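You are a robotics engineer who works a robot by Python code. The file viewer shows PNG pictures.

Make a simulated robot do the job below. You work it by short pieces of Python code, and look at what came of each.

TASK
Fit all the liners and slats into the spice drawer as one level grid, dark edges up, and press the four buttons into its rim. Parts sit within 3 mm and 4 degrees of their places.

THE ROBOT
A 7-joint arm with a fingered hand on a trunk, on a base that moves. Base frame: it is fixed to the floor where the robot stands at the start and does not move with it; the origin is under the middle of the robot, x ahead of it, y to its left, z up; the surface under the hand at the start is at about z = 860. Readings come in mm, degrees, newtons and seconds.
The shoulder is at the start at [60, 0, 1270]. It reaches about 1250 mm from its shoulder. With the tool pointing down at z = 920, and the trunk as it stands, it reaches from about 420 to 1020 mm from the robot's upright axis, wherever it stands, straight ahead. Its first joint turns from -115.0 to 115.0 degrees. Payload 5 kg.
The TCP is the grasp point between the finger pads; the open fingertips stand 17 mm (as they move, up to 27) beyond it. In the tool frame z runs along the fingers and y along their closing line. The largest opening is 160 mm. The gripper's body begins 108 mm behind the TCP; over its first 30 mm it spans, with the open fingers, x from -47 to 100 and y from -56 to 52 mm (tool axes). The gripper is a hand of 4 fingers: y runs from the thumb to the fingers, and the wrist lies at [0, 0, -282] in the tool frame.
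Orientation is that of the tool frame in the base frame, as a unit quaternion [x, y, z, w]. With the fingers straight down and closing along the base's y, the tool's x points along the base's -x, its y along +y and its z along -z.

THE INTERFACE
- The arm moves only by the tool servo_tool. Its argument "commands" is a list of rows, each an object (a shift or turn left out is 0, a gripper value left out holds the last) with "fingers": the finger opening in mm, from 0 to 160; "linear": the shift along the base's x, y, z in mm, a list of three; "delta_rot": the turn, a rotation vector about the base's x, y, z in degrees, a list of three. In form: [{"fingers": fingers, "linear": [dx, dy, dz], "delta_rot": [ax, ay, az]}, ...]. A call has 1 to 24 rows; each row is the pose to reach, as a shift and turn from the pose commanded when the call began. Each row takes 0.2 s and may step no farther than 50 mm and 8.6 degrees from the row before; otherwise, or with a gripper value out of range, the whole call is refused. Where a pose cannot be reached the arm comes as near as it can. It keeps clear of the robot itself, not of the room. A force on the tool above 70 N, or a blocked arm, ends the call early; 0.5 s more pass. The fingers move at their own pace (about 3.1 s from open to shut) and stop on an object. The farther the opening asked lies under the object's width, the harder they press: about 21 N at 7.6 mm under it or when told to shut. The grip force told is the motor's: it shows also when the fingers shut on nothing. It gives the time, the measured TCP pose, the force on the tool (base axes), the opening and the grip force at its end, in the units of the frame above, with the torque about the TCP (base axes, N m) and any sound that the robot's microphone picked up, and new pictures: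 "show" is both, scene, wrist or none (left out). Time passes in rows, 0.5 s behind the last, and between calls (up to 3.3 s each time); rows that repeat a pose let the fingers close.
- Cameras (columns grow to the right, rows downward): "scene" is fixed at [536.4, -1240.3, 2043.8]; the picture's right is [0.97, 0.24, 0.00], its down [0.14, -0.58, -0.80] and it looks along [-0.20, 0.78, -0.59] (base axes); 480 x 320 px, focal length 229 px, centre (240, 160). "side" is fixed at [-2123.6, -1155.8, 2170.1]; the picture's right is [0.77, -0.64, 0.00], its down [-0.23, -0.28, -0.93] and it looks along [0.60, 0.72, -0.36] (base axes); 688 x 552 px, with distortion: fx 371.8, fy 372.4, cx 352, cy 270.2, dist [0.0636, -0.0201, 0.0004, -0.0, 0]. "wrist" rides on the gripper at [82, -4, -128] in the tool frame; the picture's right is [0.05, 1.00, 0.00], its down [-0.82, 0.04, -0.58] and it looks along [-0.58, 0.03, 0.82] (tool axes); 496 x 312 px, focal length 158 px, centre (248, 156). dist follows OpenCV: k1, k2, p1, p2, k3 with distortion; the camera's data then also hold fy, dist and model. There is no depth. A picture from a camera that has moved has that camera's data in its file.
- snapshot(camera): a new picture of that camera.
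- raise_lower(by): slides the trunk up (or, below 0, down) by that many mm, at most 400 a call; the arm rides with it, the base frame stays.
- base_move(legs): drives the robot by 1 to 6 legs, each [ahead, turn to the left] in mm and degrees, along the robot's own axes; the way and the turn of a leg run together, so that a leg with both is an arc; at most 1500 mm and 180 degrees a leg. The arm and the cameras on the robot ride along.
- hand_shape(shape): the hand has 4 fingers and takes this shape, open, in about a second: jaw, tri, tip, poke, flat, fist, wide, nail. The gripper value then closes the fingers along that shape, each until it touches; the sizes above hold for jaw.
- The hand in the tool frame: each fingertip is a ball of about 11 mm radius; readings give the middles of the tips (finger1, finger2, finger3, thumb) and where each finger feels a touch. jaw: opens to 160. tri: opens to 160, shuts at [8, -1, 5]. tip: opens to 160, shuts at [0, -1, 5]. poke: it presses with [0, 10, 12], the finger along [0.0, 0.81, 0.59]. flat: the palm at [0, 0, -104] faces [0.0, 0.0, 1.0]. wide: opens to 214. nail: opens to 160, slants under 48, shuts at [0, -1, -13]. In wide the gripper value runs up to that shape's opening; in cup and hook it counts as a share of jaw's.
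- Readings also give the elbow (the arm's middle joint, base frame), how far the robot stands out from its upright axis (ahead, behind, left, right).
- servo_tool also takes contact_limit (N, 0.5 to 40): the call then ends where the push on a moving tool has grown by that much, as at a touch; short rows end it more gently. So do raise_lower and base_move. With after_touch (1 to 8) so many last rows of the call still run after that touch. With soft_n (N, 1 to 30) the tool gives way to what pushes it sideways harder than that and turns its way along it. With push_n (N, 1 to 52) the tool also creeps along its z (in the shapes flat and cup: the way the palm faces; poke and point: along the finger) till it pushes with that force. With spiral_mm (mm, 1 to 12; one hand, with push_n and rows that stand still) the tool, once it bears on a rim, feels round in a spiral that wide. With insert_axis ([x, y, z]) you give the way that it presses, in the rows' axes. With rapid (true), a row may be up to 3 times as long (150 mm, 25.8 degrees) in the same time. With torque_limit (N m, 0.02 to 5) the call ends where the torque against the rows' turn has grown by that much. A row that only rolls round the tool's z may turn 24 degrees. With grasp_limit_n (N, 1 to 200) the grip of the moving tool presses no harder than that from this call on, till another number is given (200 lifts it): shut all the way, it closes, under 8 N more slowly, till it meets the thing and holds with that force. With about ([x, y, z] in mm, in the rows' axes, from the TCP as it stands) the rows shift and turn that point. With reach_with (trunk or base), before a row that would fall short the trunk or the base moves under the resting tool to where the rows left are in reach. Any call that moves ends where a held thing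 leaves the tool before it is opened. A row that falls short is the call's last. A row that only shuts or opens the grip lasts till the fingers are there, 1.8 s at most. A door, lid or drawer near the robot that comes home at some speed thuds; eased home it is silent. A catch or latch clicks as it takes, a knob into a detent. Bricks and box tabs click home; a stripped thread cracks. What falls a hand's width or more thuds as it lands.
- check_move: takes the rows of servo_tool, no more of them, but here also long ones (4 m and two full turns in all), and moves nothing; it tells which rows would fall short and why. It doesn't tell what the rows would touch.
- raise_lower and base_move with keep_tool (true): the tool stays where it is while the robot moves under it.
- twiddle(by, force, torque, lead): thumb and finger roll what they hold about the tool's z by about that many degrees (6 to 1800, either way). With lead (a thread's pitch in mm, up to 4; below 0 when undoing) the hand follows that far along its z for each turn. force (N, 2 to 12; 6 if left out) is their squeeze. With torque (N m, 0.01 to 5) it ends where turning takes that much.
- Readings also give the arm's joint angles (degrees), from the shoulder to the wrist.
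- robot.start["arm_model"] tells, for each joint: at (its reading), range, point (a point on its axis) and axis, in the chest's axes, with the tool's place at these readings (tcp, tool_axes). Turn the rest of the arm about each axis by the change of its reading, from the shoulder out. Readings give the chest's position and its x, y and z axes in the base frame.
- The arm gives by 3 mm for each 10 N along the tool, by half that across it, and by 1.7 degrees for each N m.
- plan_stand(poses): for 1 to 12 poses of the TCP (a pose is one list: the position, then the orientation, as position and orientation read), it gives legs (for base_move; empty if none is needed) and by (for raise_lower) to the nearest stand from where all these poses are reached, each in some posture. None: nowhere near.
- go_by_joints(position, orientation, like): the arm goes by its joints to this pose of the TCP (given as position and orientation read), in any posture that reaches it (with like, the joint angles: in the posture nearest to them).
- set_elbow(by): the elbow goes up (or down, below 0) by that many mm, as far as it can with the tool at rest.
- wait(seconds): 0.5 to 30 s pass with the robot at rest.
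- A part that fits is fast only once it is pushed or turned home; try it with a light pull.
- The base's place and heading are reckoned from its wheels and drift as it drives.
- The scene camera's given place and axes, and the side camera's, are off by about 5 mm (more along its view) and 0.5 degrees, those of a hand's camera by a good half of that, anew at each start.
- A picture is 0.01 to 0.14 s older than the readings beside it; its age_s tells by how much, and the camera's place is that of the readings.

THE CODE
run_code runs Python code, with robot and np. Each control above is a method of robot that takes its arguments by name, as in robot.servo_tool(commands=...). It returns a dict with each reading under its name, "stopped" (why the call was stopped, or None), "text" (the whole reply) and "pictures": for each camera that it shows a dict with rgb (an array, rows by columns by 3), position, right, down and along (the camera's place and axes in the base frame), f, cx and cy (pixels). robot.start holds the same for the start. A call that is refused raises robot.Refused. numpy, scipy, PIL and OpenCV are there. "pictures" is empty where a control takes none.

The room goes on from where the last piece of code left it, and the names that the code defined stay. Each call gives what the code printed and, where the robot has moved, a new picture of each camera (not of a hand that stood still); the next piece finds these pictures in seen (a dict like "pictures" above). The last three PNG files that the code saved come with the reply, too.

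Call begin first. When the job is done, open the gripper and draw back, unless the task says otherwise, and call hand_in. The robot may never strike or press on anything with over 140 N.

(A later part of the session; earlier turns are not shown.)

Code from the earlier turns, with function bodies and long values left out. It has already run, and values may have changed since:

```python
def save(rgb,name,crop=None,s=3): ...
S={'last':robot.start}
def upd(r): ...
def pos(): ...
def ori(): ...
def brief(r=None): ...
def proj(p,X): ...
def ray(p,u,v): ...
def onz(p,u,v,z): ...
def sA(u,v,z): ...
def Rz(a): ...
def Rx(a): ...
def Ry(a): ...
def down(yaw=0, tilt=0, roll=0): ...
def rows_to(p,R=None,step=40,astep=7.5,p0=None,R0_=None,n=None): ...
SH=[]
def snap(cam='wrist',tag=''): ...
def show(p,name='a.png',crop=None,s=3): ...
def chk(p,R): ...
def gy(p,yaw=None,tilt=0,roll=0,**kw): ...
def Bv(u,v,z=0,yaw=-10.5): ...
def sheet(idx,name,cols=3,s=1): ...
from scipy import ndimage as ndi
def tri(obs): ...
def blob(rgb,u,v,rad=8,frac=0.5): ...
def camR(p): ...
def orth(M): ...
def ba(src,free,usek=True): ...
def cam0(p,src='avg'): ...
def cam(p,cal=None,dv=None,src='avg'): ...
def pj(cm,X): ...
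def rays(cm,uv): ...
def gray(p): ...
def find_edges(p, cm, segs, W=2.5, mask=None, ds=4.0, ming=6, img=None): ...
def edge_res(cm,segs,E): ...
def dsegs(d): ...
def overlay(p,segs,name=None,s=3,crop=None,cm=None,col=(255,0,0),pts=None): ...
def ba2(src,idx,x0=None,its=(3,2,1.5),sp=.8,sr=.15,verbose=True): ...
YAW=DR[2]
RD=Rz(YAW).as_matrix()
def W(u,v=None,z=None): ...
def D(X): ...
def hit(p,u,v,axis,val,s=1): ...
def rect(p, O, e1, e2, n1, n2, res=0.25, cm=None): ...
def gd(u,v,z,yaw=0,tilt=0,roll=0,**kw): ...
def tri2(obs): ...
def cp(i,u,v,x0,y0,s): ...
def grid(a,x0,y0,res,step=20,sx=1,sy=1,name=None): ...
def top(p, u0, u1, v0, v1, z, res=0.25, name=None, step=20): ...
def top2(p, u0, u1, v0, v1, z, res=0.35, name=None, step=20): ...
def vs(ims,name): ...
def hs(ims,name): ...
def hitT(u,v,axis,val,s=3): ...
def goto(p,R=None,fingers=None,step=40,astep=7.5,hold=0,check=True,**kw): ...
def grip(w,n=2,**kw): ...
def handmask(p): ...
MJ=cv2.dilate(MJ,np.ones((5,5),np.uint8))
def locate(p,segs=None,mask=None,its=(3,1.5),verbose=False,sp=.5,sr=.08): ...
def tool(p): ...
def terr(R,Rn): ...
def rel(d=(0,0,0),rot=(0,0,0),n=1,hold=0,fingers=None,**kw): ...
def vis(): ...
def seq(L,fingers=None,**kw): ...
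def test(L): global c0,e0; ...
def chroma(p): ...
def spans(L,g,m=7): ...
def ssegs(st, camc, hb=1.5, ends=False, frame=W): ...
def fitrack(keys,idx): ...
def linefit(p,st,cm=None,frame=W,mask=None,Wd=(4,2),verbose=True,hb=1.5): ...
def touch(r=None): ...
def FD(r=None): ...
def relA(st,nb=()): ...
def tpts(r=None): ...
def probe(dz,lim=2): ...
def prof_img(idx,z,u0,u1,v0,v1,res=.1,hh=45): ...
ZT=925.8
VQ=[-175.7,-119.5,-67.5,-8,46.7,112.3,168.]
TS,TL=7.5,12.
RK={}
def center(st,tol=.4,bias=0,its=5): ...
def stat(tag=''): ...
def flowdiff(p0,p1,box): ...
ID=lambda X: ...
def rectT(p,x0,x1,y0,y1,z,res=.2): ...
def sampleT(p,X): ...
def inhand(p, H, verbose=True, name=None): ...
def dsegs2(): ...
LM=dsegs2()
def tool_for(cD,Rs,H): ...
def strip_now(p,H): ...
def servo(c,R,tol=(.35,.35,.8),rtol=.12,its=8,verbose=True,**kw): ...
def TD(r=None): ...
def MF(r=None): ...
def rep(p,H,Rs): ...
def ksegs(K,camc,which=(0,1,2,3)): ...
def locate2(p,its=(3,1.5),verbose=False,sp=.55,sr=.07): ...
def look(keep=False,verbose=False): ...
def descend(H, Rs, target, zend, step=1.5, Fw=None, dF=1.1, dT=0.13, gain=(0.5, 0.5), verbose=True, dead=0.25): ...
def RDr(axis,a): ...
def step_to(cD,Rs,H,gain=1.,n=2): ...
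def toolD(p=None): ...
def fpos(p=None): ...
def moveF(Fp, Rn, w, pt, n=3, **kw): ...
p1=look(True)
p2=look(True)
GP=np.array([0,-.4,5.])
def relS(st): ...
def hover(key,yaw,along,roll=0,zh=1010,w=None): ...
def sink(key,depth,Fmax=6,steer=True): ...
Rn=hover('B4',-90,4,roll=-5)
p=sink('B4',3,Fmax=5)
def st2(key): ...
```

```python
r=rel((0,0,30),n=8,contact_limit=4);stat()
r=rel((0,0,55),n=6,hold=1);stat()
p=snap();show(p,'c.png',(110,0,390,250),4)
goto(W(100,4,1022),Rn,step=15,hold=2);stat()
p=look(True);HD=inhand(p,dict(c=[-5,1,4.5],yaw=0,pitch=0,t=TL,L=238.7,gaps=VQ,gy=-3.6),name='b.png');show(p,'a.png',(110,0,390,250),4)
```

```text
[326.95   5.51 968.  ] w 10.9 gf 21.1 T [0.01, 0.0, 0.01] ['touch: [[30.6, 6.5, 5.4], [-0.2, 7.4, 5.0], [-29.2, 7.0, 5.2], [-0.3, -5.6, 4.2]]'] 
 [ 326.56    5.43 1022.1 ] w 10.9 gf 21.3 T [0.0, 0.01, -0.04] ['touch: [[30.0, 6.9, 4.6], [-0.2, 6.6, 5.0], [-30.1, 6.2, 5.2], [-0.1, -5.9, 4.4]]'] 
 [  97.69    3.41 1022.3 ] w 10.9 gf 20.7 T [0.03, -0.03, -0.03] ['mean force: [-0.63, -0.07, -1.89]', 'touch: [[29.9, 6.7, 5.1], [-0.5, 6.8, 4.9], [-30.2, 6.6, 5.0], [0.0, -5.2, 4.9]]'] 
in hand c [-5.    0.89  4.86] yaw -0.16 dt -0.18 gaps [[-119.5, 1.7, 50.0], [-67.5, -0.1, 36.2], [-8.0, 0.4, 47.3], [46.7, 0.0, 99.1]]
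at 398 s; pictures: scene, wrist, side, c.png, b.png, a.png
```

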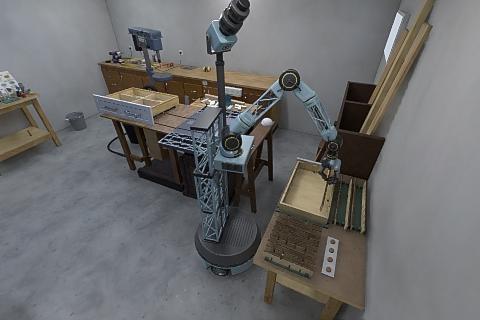

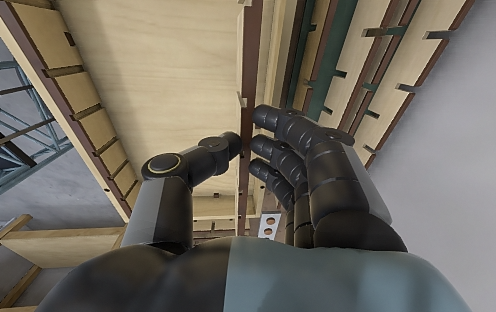

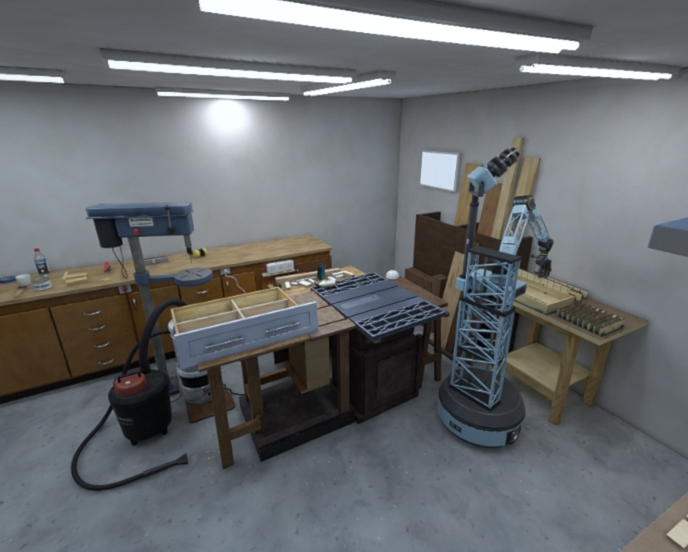

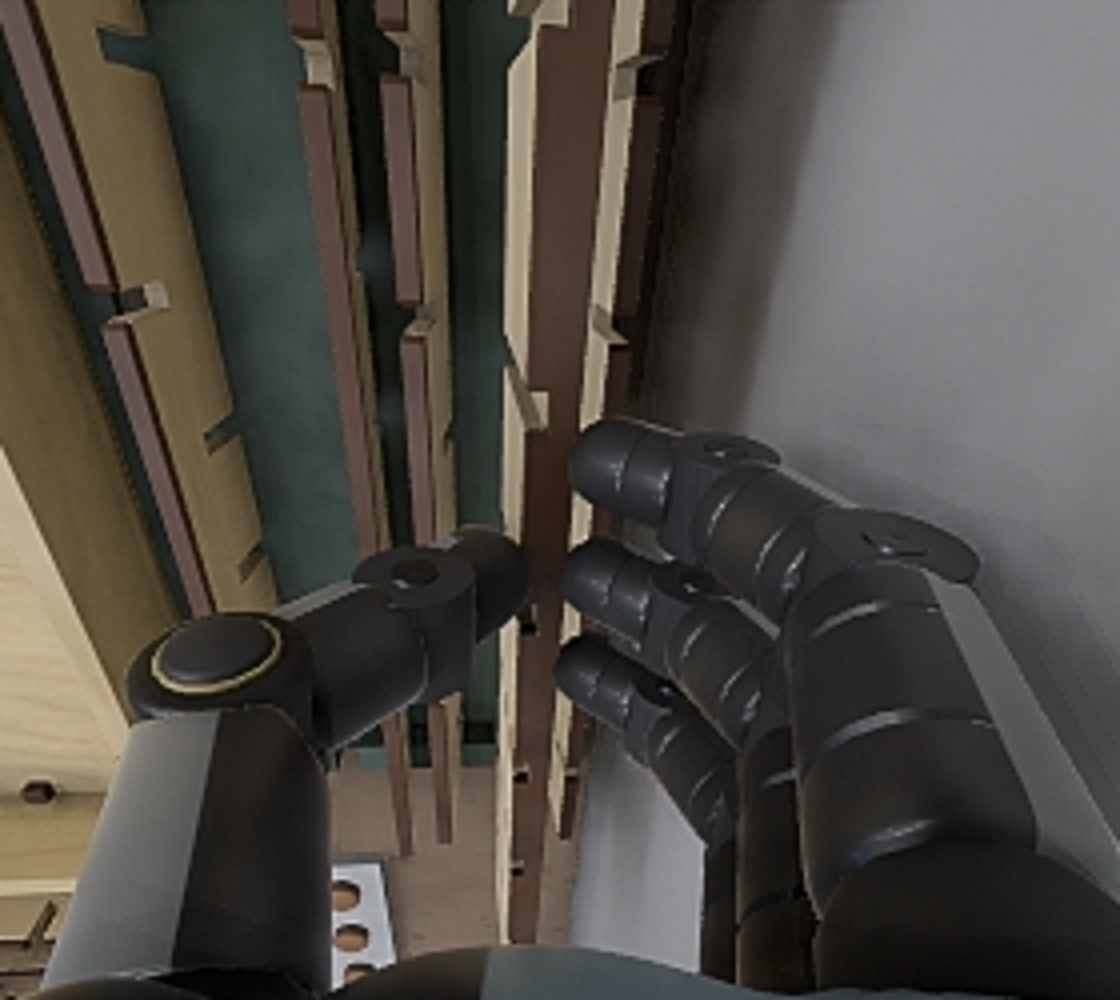

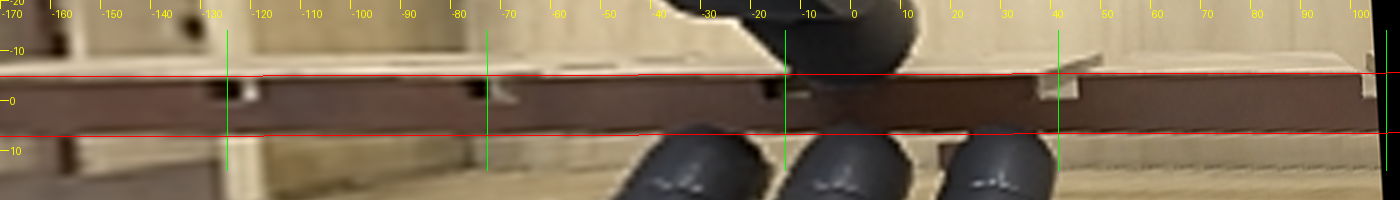

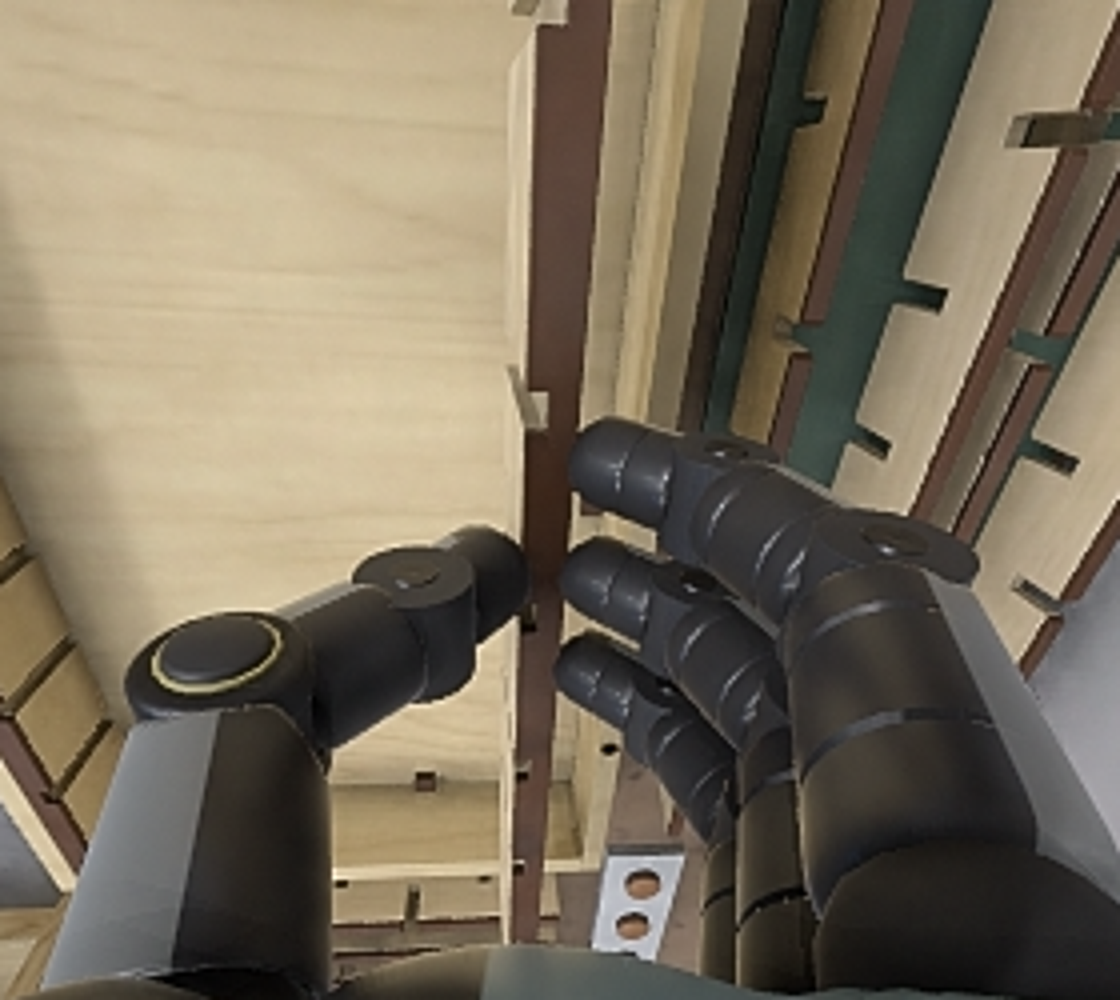

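```python
HD['roll']=7.4;HD['wt']=2.0
ZR=932.0
def gapfind(p,c,e,n,gs,ny,w=9.5,rng=4):
    # centres of gaps along a placed strip's top (drawer frame); returns offsets
    cm=cam(p);out=[]
    for g in gs:
        s=np.arange(-14,14.01,.1);X=c+(g+s)[:,None,None]*e+(ny+np.array([-.7,0,.7]))[None,:,None]*n
        uv=pj(cm,W(X.reshape(-1,3)))
        if not np.isfinite(uv).all() or uv.min()<1 or uv[:,0].max()>494 or uv[:,1].max()>310 or MJ[uv[:,1].astype(int),uv[:,0].astype(int)].any(): out.append(np.nan);continue
        col=np.stack([ndi.map_coordinates(p['rgb'][...,k].astype(float),[uv[:,1],uv[:,0]],order=1) for k in range(3)],-1).reshape(len(s),3,3).mean(1)
        ref=np.median(col[np.abs(s)>9],0);d=np.linalg.norm(col-ref,axis=1);d=np.minimum(d,np.percentile(d[np.abs(s)<5],40))
        ww=np.convolve(d,np.ones(int(w*10))/(w*10),'same');m=np.abs(s)<rng;t=ww[m]>ww[m].max()*.97;out.append(s[m][t].mean())
    return np.array(out)
eu,ev,ez=np.eye(3)
for q in (p1,p2): print(gapfind(q,np.array([-133.7,0,ZR]),ev,eu,VQ,3.6),D(cam(q)[1]))
GW=9.0
LIN={'near':dict(o=np.array([-127.8,0,0]),e=ev,n=eu,g=list(VQ))}
def linersegs(cc):
    out=[]
    for L in LIN.values():
        if (cc-L['o'])@L['n']<45: continue
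        for g in L['g']:
            if abs((cc-L['o'])@L['e']-g)>130 or g in L.get('used',[]): continue
            for sg in (-1,1):
                a=L['o']+L['e']*(g+sg*GW/2);out.append((W(a+ez*895),W(a+ez*925),1,RD@(sg*L['e'])))
    return out
S['keys']=(1,2,3)
Rs=down(YAW-90)
c,R=tool_for([104.5,0,1003],Rs,HD);goto(c,R,step=10)
c,R=tool_for([104.5,0,996],Rs,HD);p=servo(c,R,rtol=.3);p=look(verbose=True);rep(p,HD,Rs)
S['extra']=linersegs;locate2(p,verbose=True);rep(p,HD,Rs)
overlay(p,LM+linersegs(D(cam(p)[1])),'a.png')
```

```text
[  nan   nan -1.05 -0.3    nan   nan   nan] [-134.38  -73.11 1139.81]
[  nan   nan   nan   nan -0.55   nan   nan] [-132.51  197.13 1137.59]
servo its 4 err [ 0.24  0.04 -0.78] [-0.2   0.19  0.3 ]
locate n 155 13 dv [-0.48  0.6   0.07  0.03  0.13  0.02] sd [0.41 0.58 0.3  0.04 0.09 0.03]
strip [104.25  -0.03 996.76] [ 0.2  -0.19 -0.3 ] F [-0.3 -0.7 -1.6] T [ 0.03 -0.01 -0.01] 10.9
locate n 154 93 dv [ 0.    1.37  0.01 -0.    0.17  0.03] sd [0.34 0.23 0.24 0.04 0.07 0.03]
strip [104.51   0.73 996.75] [ 0.16 -0.15 -0.29] F [-0.3 -0.7 -1.6] T [ 0.03 -0.01 -0.01] 10.9
at 401 s; pictures: scene, wrist, side, a.png
```

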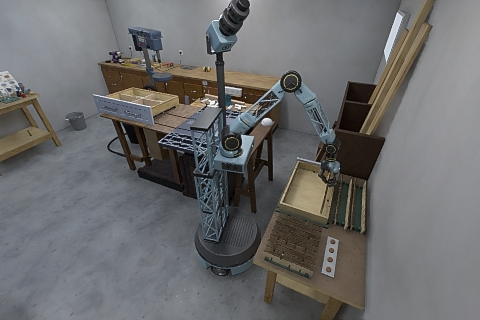

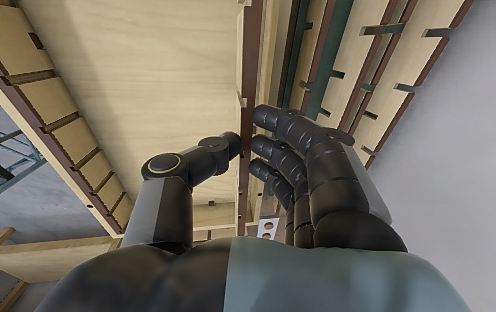

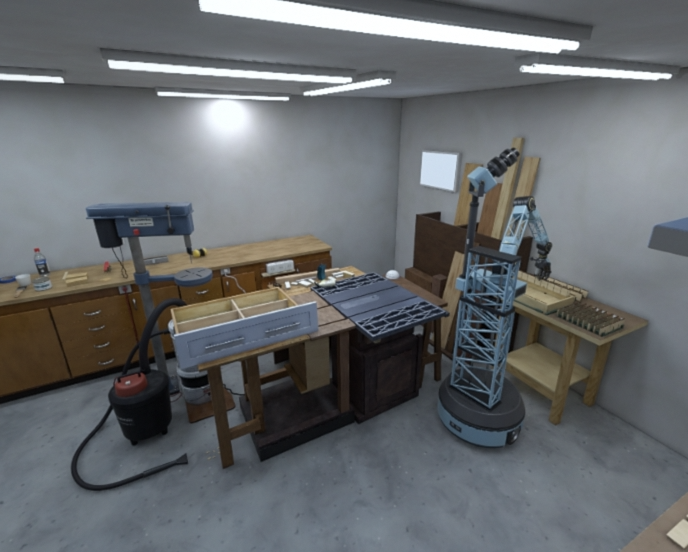

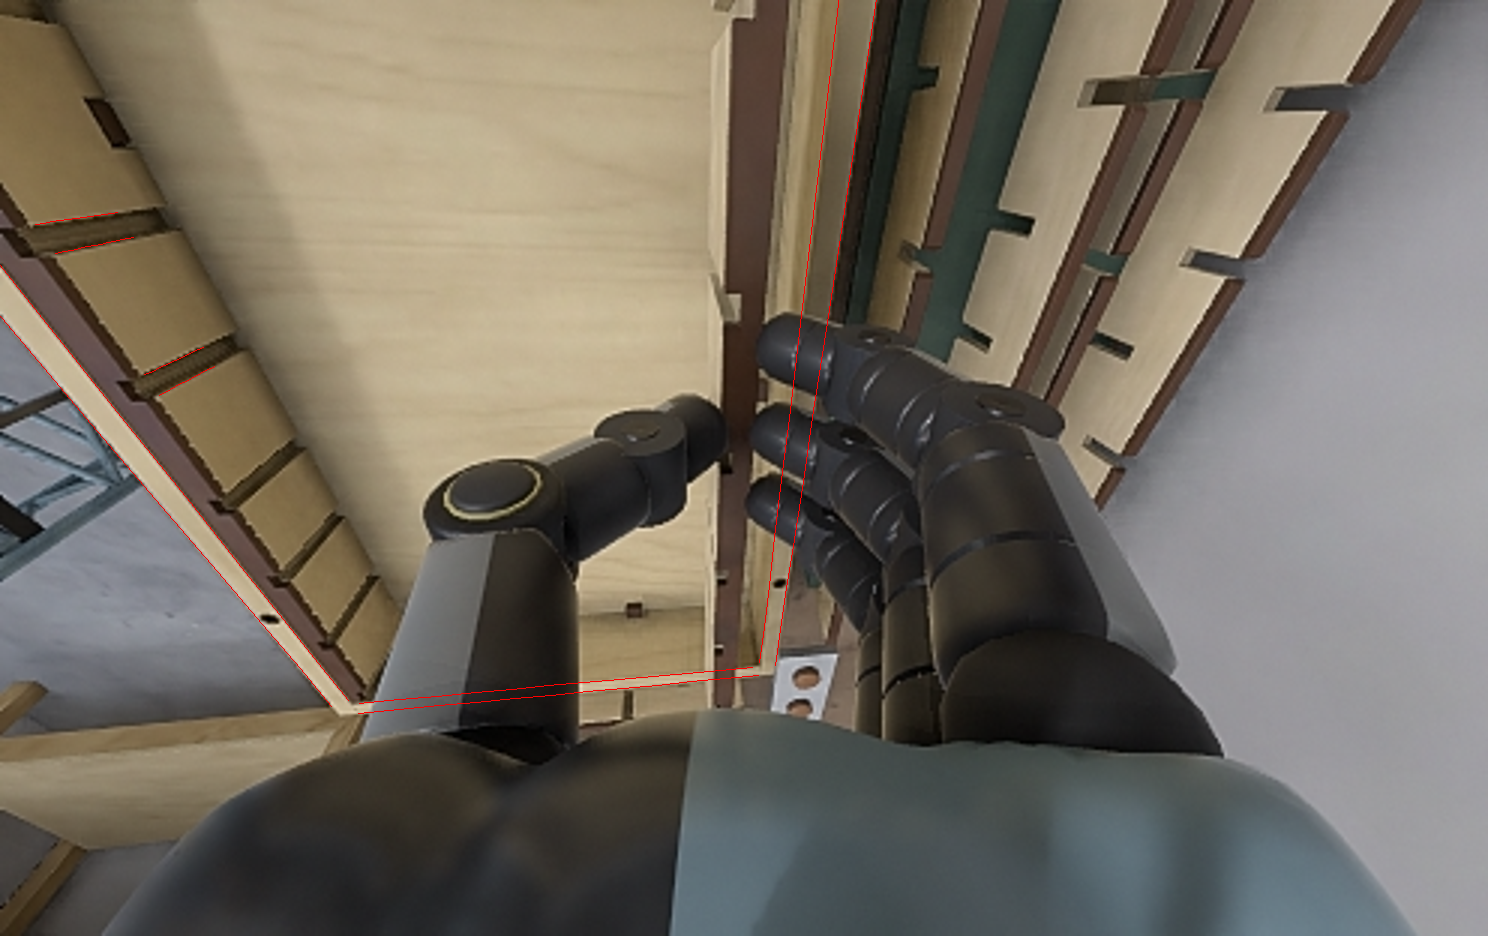

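```python
def slip(p,H):
    H2=inhand(p,H,verbose=False);o=[x[1] for x in H2['obs']]
    return np.round(o,1).tolist(),round(H2['yaw']-H['yaw'],2)
p,ok=descend(HD,Rs,(104.5,.2),985);print(slip(p,HD))
vt=.2
def step_to(cD,Rs,H,n=2):
    global vt
    p=S.get('lp') or look();f=MF()
    c,R=tool_for(cD,Rs,H);c1,R1=tool(p);e=(c-c1)@RD;er=-terr(R1,R)
    e[1]*=.5
    if abs(f[1])>1: e[1]=np.clip(f[1]*.25,-.9,.9);vt+=.3*np.sign(f[1])
    r=rel(e,er,n=n,hold=2);p=look();S['lp']=p;rep(p,H,Rs);return p
S['lp']=None
if ok:
  for th,z in [(2,980),(5,975),(8,970),(11,965),(13,960),(15,955),(17,950),(19,945),(21,941),(23,937),(24,934)]:
    Rs_=RDr([0,1,0],-th)*Rs;print(th,end=' ');p=step_to([106,vt,z],Rs_,HD);print('      ',slip(p,HD))
    if MF()[2]+2.1>1.5: print('contact');break
show(p,'a.png')
```

```text
strip [104.65   1.26 994.9 ] [ 0.17 -0.14 -0.26] F [-0.5  0.2 -1.9] T [ 0.03 -0.01 -0.01] 10.9
strip [104.35   0.31 992.93] [ 0.15 -0.12 -0.24] F [ 0.5 -0.3 -2. ] T [-0.01 -0.02 -0.02] 10.9
strip [104.55   0.32 992.19] [ 0.17 -0.17 -0.26] F [-0.2  0.2 -2.2] T [0.02 0.02 0.03] 10.9
strip [104.82   0.61 990.16] [ 0.15 -0.13 -0.24] F [-0.2  0.2 -2. ] T [ 0.03 -0.   -0.03] 10.9
strip [104.01   0.3  989.12] [ 0.14 -0.13 -0.25] F [ 0.   0.2 -2.2] T [0.   0.   0.03] 10.9
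strip [104.69  -0.42 987.34] [ 0.15 -0.13 -0.23] F [ 0.1  0.1 -2. ] T [-0.01  0.01  0.01] 10.9
strip [104.96  -0.03 986.03] [ 0.12 -0.12 -0.22] F [-0.   0.4 -1.9] T [-0.    0.01  0.01] 10.9
strip [104.46  -0.35 984.19] [ 0.15 -0.11 -0.25] F [ 0.5 -0.  -2.4] T [-0.02  0.02  0.02] 10.9
([1.4, -0.0, 0.3, -0.1], np.float64(-0.06))
2 strip [106.26   0.17 979.92] [-0.06  0.14 -0.22] F [ 0.3 -0.  -1.8] T [ 0.03 -0.01  0.  ] 10.9
       ([1.3, 0.2, 0.4, -0.1], np.float64(-0.07))
5 strip [105.57  -0.17 974.55] [-0.26  0.05  0.21] F [ 0.1  0.  -2. ] T [0.02 0.01 0.  ] 10.9
       ([1.2, 0.2, 0.4, -0.1], np.float64(-0.07))
8 strip [104.94   0.22 970.42] [ 0.14 -0.18  0.23] F [-0.2 -0.4 -2.2] T [0.03 0.06 0.  ] 11.2
       ([1.4, 0.4, 0.7, -0.1], np.float64(-0.09))
11 strip [106.39  -1.04 965.04] [ 0.36  0.13 -0.21] F [-0.2 -0.4 -2.1] T [0.01 0.01 0.  ] 11.2
       ([-1.1, -2.0, 0.6, -0.0], np.float64(0.23))
13 strip [105.71   0.24 959.88] [-0.06  0.08 -0.28] F [-0.3 -1.1 -2. ] T [-0.02  0.03  0.  ] 11.2
       ([-0.1, -1.7, 0.3, -0.1], np.float64(0.21))
15 strip [106.1    0.3  955.25] [-0.16  0.02  0.2 ] F [-0.  -1.5 -1.9] T [0.03 0.01 0.01] 11.1
       ([-0.2, -1.9, 0.6, -0.1], np.float64(0.24))
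17 strip [105.72   0.38 949.97] [ 0.24 -0.24  0.22] F [ 0.1 -2.2 -1.3] T [-0.01  0.03  0.01] 11.1
       ([0.0, -1.9, 1.6, -0.1], np.float64(0.31))
19 strip [106.99   0.31 945.77] [ 0.08  0.03 -0.04] F [-0.6 -2.5 -1.5] T [0.07 0.04 0.04] 11.1
       ([3.4, -0.5, 1.2, -0.7], np.float64(0.13))
21 strip [105.65  -0.07 940.5 ] [-0.15 -0.08 -0.01] F [ 0.3  0.4 -1.8] T [ 0.01 -0.01 -0.01] 11.1
       ([0.8, -1.2, 2.1, -0.2], np.float64(0.19))
23 strip [106.32  -0.16 936.7 ] [-0.41  0.08  0.08] F [-0.3  2.9 -1. ] T [0.01 0.01 0.  ] 11.1
       ([-1.0, -2.6, 3.8, 0.0], np.float64(0.21))
24 strip [105.64   0.09 934.24] [-0.1  -0.12 -0.2 ] F [-0.5  3.2 -1.3] T [-0.09  0.02  0.01] 11.1
       ([-3.0, -1.1, 1.7, 0.2], np.float64(-0.38))
at 417 s; pictures: scene, wrist, side, a.png
```

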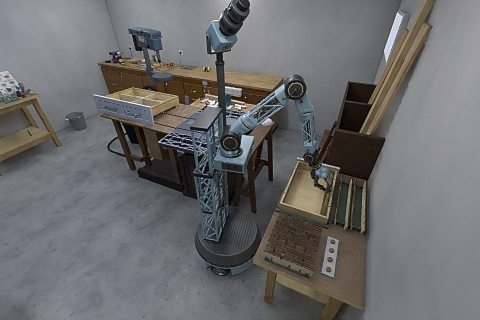

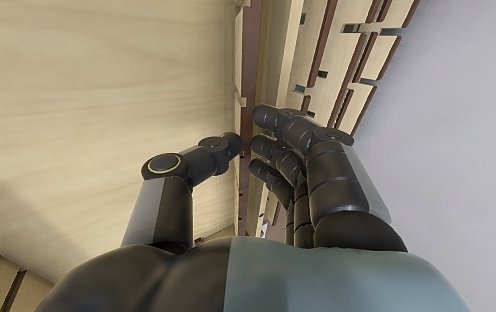

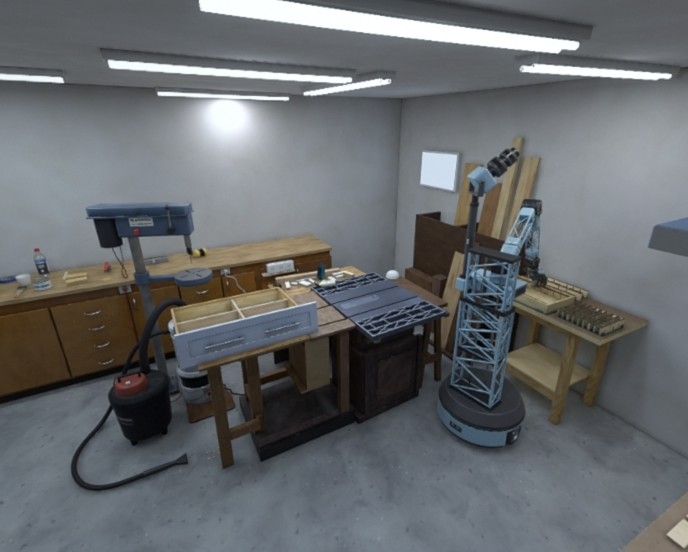

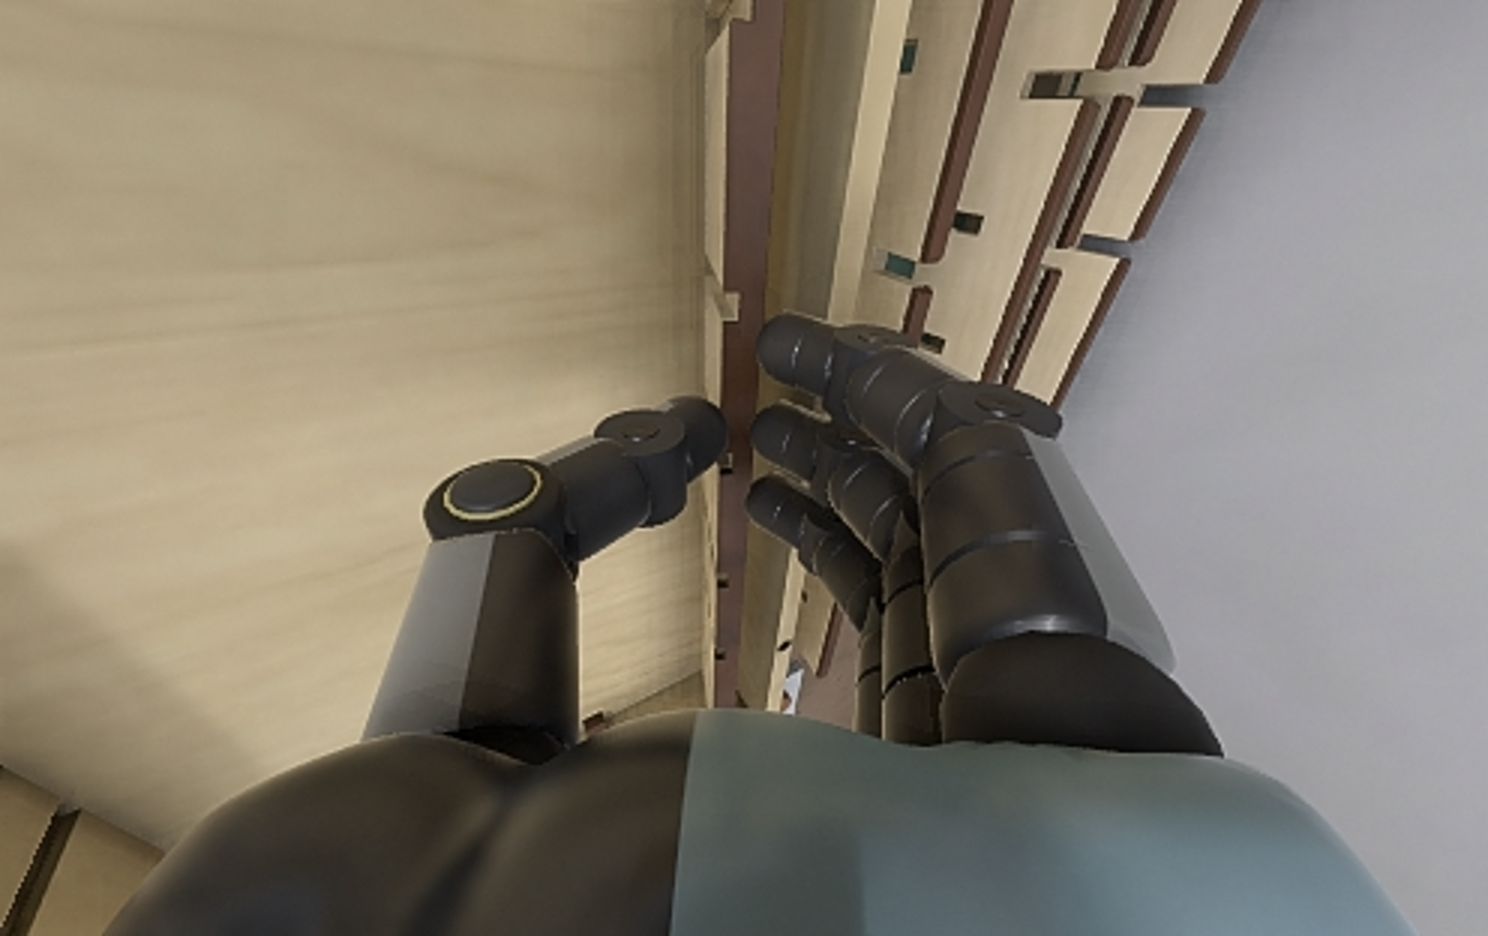

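```python
for k in range(3):
    if abs(MF()[1])<.8: break
    rel((0,np.sign(MF()[1])*.6,0),hold=2);print(MF().round(1))
for k in range(9):
    f=MF();r=rel((0,np.clip(f[1]*.2,-.6,.6) if abs(f[1])>1 else 0,-1.2),hold=2);p=look();rep(p,HD,Rs_);print('   ',[t and t[1:] for t in tpts()])
    if MF()[2]>2.: break
H2=inhand(p,HD,name='a.png');print(fpos(p))
```

```text
[-0.3  2.8 -1.8]
[ 0.2  0.2 -2.2]
strip [105.99   0.68 933.59] [ 0.1  -0.12 -0.38] F [-0.2 -0.5 -2. ] T [0.01 0.01 0.  ] 11.1
    [[7.0, 5.2], [7.6, 6.0], [7.0, 6.4], [-5.0, 4.7]]
strip [105.91   0.6  931.31] [ 0.1  -0.12 -0.37] F [-0.3  0.4 -1.9] T [0.   0.04 0.01] 11.1
    [[6.8, 5.7], [7.6, 5.8], [7.0, 5.8], [-4.8, 4.6]]
strip [105.35   0.49 930.27] [ 0.11 -0.12 -0.37] F [-0.3  0.1 -2.6] T [-0.01  0.06  0.01] 11.1
    [[6.6, 5.7], [7.1, 5.6], [7.4, 6.0], [-5.0, 4.4]]
strip [105.82  -0.21 929.22] [ 0.04 -0.05 -0.38] F [-0.1  0.3 -2.1] T [-0.04  0.03 -0.04] 11.1
    [[7.7, 6.5], [7.7, 6.0], [6.8, 6.3], [-4.8, 5.3]]
strip [105.81  -0.22 929.05] [ 0.02 -0.06 -0.42] F [-0.4 -0.5 -0.5] T [-0.01  0.02  0.  ] 11.1
    [[6.8, 6.0], [6.8, 6.4], [6.6, 6.0], [-5.1, 3.5]]
strip [105.3    0.25 928.89] [ 0.05 -0.09 -0.4 ] F [-1.  -0.2  2. ] T [-0.01 -0.01 -0.01] 11.2
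    [[6.6, 5.3], [7.0, 5.6], [7.0, 4.9], [-5.7, 3.9]]
in hand c [-5.11  0.88  4.37] yaw -0.40 dt -0.15 gaps [[-119.5, -1.3, 26.1], [-67.5, -2.0, 16.0], [-8.0, 1.6, 30.0], [46.7, -0.3, 70.6]]
[[118.8, 35.3, 935.0], [118.4, 5.0, 935.2], [117.8, -24.6, 934.8], [91.6, 5.3, 922.5]]
at 423 s; pictures: scene, wrist, side, a.png
```

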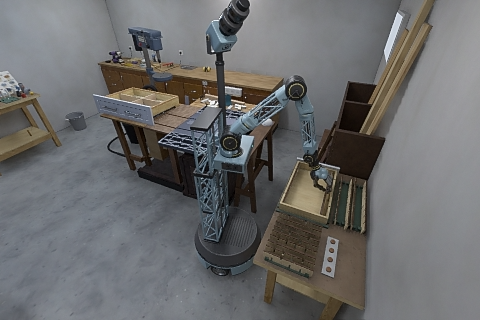

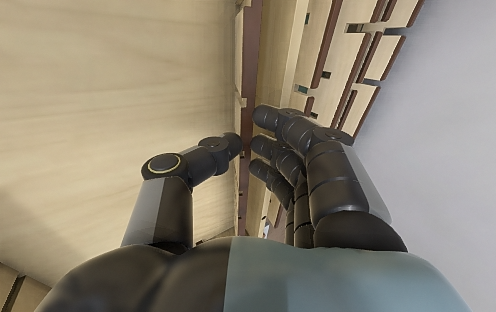

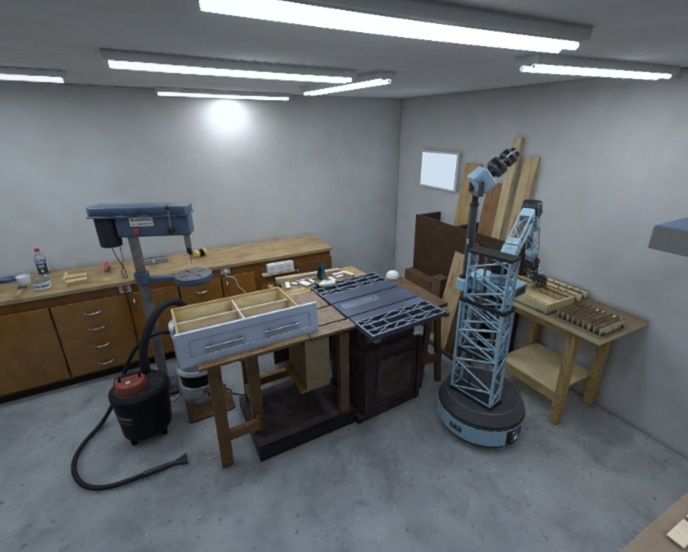

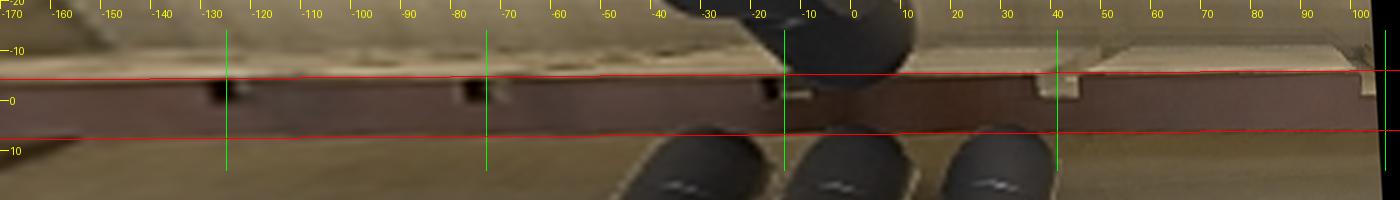

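```python
rel((0,0,.6),hold=1);grip(15,3);print(fpos(),MF())
for th,w,Tu in [(35,18.5,90),(39,22,92),(42,26,94),(42,30,98),(42,30,103),(42,30,107),(42,30,110)]:
    r=moveF([Tu,5,918.5],RDr([0,1,0],-th)*Rs,w,[0,-12.5-w/2,3.7],n=4)
    if np.linalg.norm(MF())>3: break
p=look();show(p,'a.png')
```

```text
[[120.5, 34.5, 936.2], [120.6, 5.3, 934.3], [120.7, -25.2, 933.6], [90.1, 5.3, 919.7]] [-0.89 -0.13  1.62]
[[125.1, 6.6, 939.2], [92.3, 5.8, 921.0]] [-0.2  0.2 -0.3] 17.2 [False, False, False, False] 
[[128.1, 3.5, 944.8], [94.1, 3.5, 922.1]] [-0.8 -0.   0. ] 20.7 [False, False, False, False] 
[[131.2, 6.0, 949.2], [93.5, 5.4, 918.7]] [-0.   0.1  0.2] 26.1 [False, False, False, False] 
[[139.0, 4.3, 953.4], [98.1, 5.3, 917.9]] [ 0.1 -0.   0.2] 31.1 [False, False, False, False] 
[[143.9, 4.2, 952.1], [102.9, 5.6, 916.7]] [0.  0.2 0.2] 31.1 [False, False, False, False] 
[[147.4, 3.0, 952.9], [106.5, 4.0, 917.5]] [-0.   0.3 -0.2] 31.1 [False, False, False, False] 
[[150.9, 4.1, 952.5], [110.1, 4.8, 917.0]] [0.6 0.4 0. ] 31.1 [False, False, False, False]
at 435 s; pictures: scene, wrist, side, a.png
```

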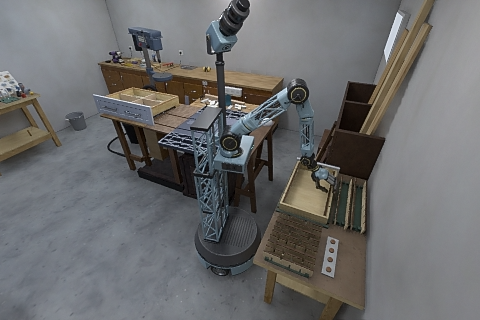

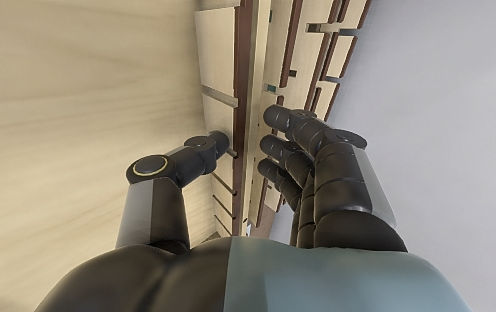

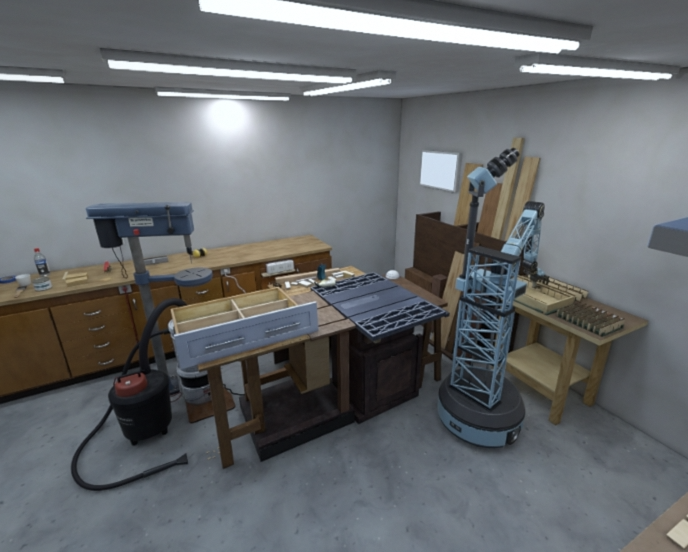

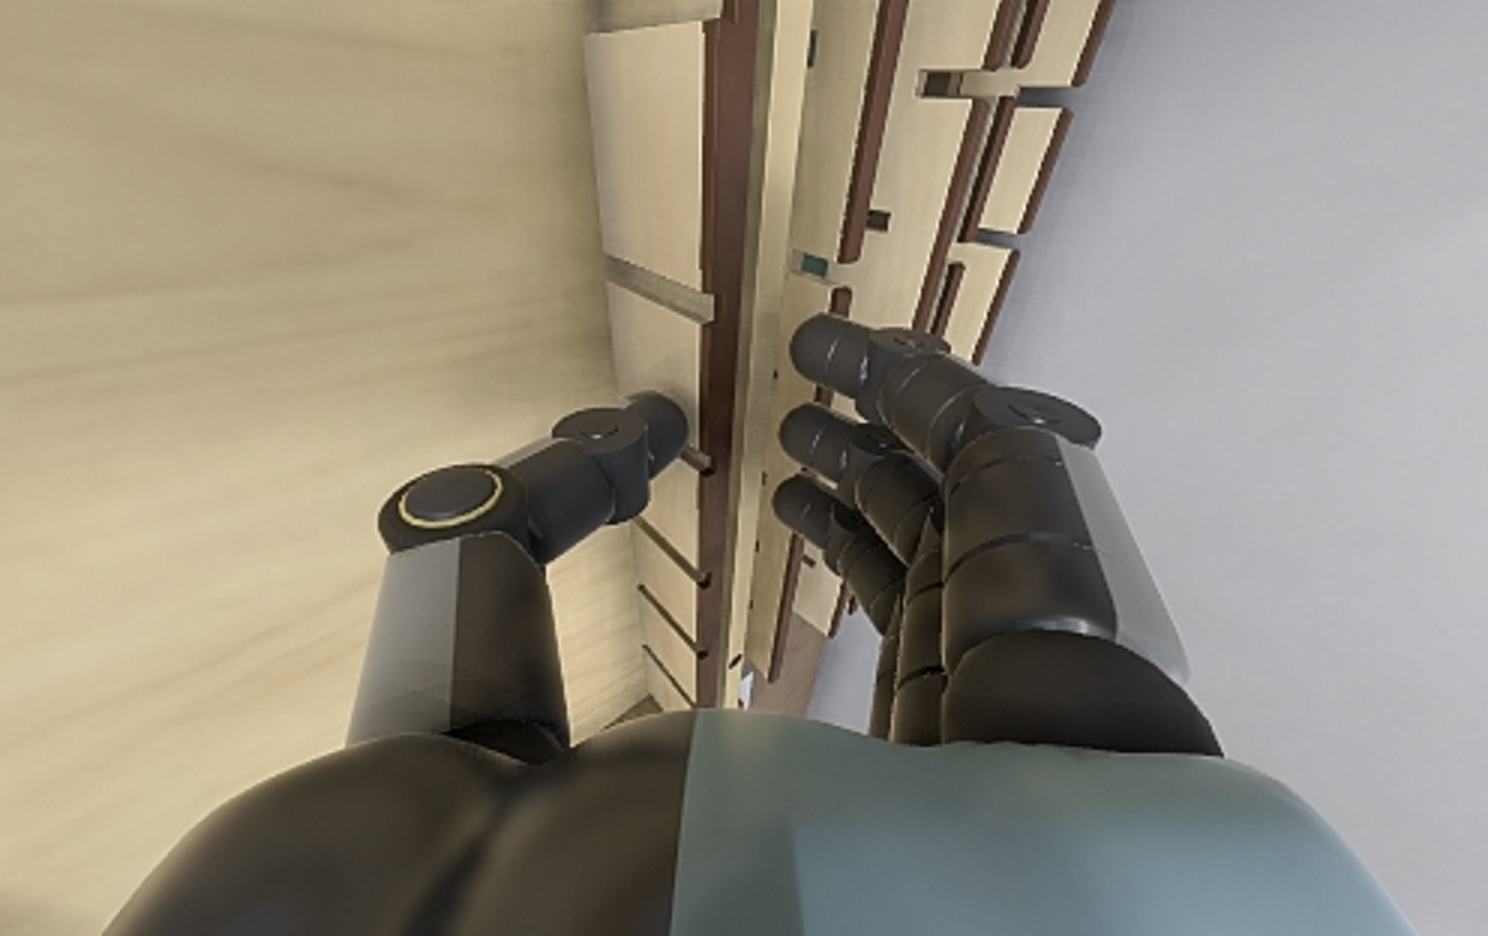

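```python
R42=RDr([0,1,0],-42)*Rs
moveF([98,5,918.5],R42,30,[0,-27.5,3.7]);
moveF([96,5,918.5],R42,50,[0,-37.5,3.7],n=5);moveF([96,5,918.5],R42,70,[0,-47.5,3.7],n=5);grip(70)
moveF([100,5,892],R42,70,[0,-47.5,3.7],n=4)
r=rel((20,0,0),n=20,contact_limit=4);print(fpos(),r['stopped'])
for k in range(4):
    rel((.8,0,0),hold=2);print(fpos(),MF().round(1),tpts())
    if MF()[0]<-5: break
rel((-20,0,0),n=3);rel((-20,0,70),n=4);grip(14)
S['keys']=(2,3)
gd(100,0,1010,-90,0);gd(133,-220,990,-90,15,hold=2);p1=look(True);gd(133,-40,990,-90,15,hold=2);p3=look(True);gd(133,180,990,-90,15,hold=2);p2=look(True)
vs([top2(q,110,160,v0,v0+260,932.2,.18,step=10) for q,v0 in ((p1,-260),(p3,-100),(p2,0))],'a.png')
```

```text
[[138.2, 4.1, 953.5], [97.3, 5.1, 918.1]] [-0.5 -0.1 -0.1] 31.1 [False, False, False, False] 
[[151.7, 5.2, 964.5], [97.2, 4.9, 918.2]] [-0.  0.  0.] 49.4 [False, False, False, False] 
[[164.5, 4.3, 980.0], [94.8, 3.9, 920.0]] [ 0.1  0.  -0.6] 68.9 [False, False, False, False] 
[[171.5, 5.3, 952.3], [101.8, 4.8, 892.3]] [-0.4  0.3 -0.1] 68.9 [False, False, False, False] 
[[189.5, 35.7, 949.5], [188.5, 5.9, 951.0], [189.0, -24.3, 950.4], [117.6, 5.2, 889.7]] stopped in row 20: the force on the tool changed by as much as was asked; the commanded pose now lies on the row's line, as far along as the tool got
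[[189.4, 35.6, 949.3], [188.5, 5.8, 950.8], [189.0, -24.4, 950.2], [117.0, 6.6, 890.5]] [-4.3  0.1 -0.8] [None, None, None, [-0.1, -40.2, 11.3]]
[[189.3, 35.3, 949.5], [188.4, 5.5, 951.0], [188.8, -24.7, 950.4], [116.7, 6.3, 890.8]] [-5.7 -0.4  0.1] [None, None, None, [0.7, -39.8, 10.6]]
at 458 s; pictures: scene, wrist, side, a.png
```

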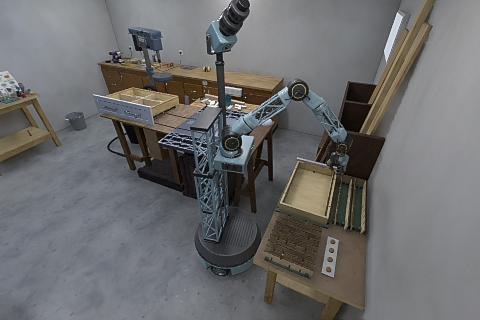

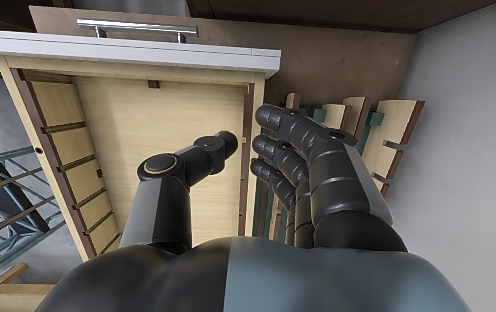

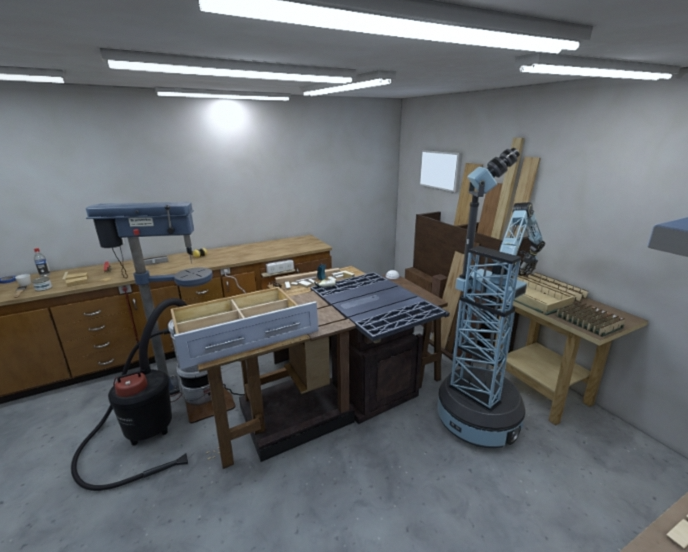

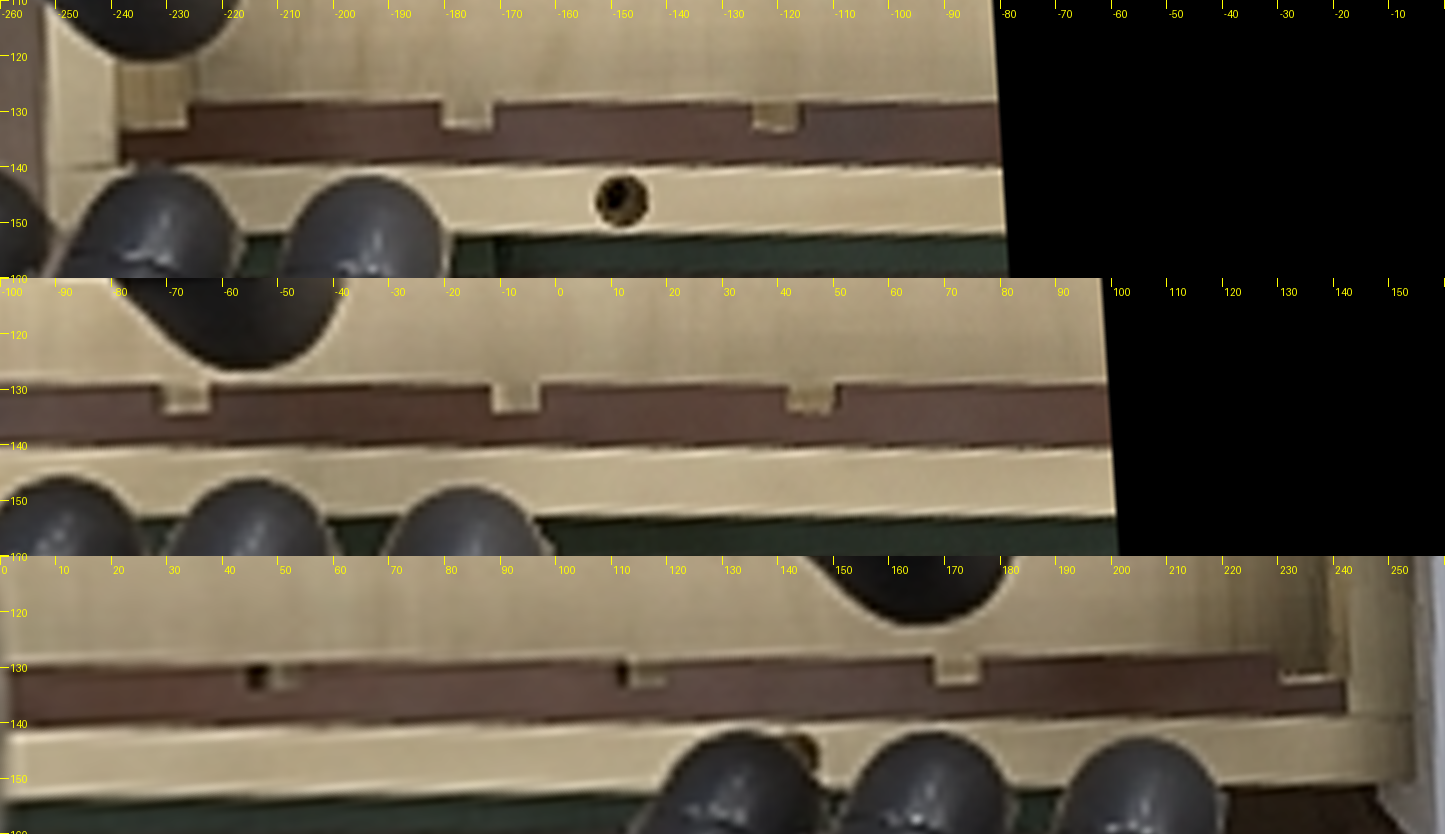

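```python
gd(0,100,1060,-90,10);upd(robot.hand_shape(shape='wide'));grip(214)
i0=len(SH)
for u,v,z,yaw,tilt in [(0,150,1010,-90,25),(0,30,990,-90,25),(0,-90,990,-90,25),(0,-200,990,-90,25),(-60,-190,990,0,25),(70,-190,990,0,25),(70,-60,990,0,25),(-60,-60,990,0,25),(-60,50,990,0,25),(70,50,990,0,25),(70,170,1030,0,25),(-60,170,1030,0,25),(0,200,1020,90,25),(0,80,990,90,25),(0,-40,990,90,25),(0,-150,990,90,25)]:
    if yaw!=round(S['yaw']-YAW): gd(0,v,1060,round(S['yaw']-YAW),10);gd(0,v,1060,yaw,10)
    r=gd(u,v,z,yaw,tilt,hold=2);p=snap(tag='L');print(len(SH)-1,r['joint angles'][6],end='; ')
gd(0,-100,1060,90,10);gd(0,-100,1060,0,0)
IL=list(range(i0,len(SH)));sheet(IL,'a.png',4,.75);show(SH[IL[12]],'b.png')
```

```text
70 -31.9; 71 -45.1; 72 -53.8; 73 -59.0; 74 -100.1; 75 -99.1; 76 -89.9; 77 -90.6; 78 -82.1; 79 -82.4; 80 -74.3; 81 -72.9; 82 -123.9; 83 -126.9; 84 -131.9; 85 -136.6;
at 495 s; pictures: scene, wrist, side, a.png, b.png
```

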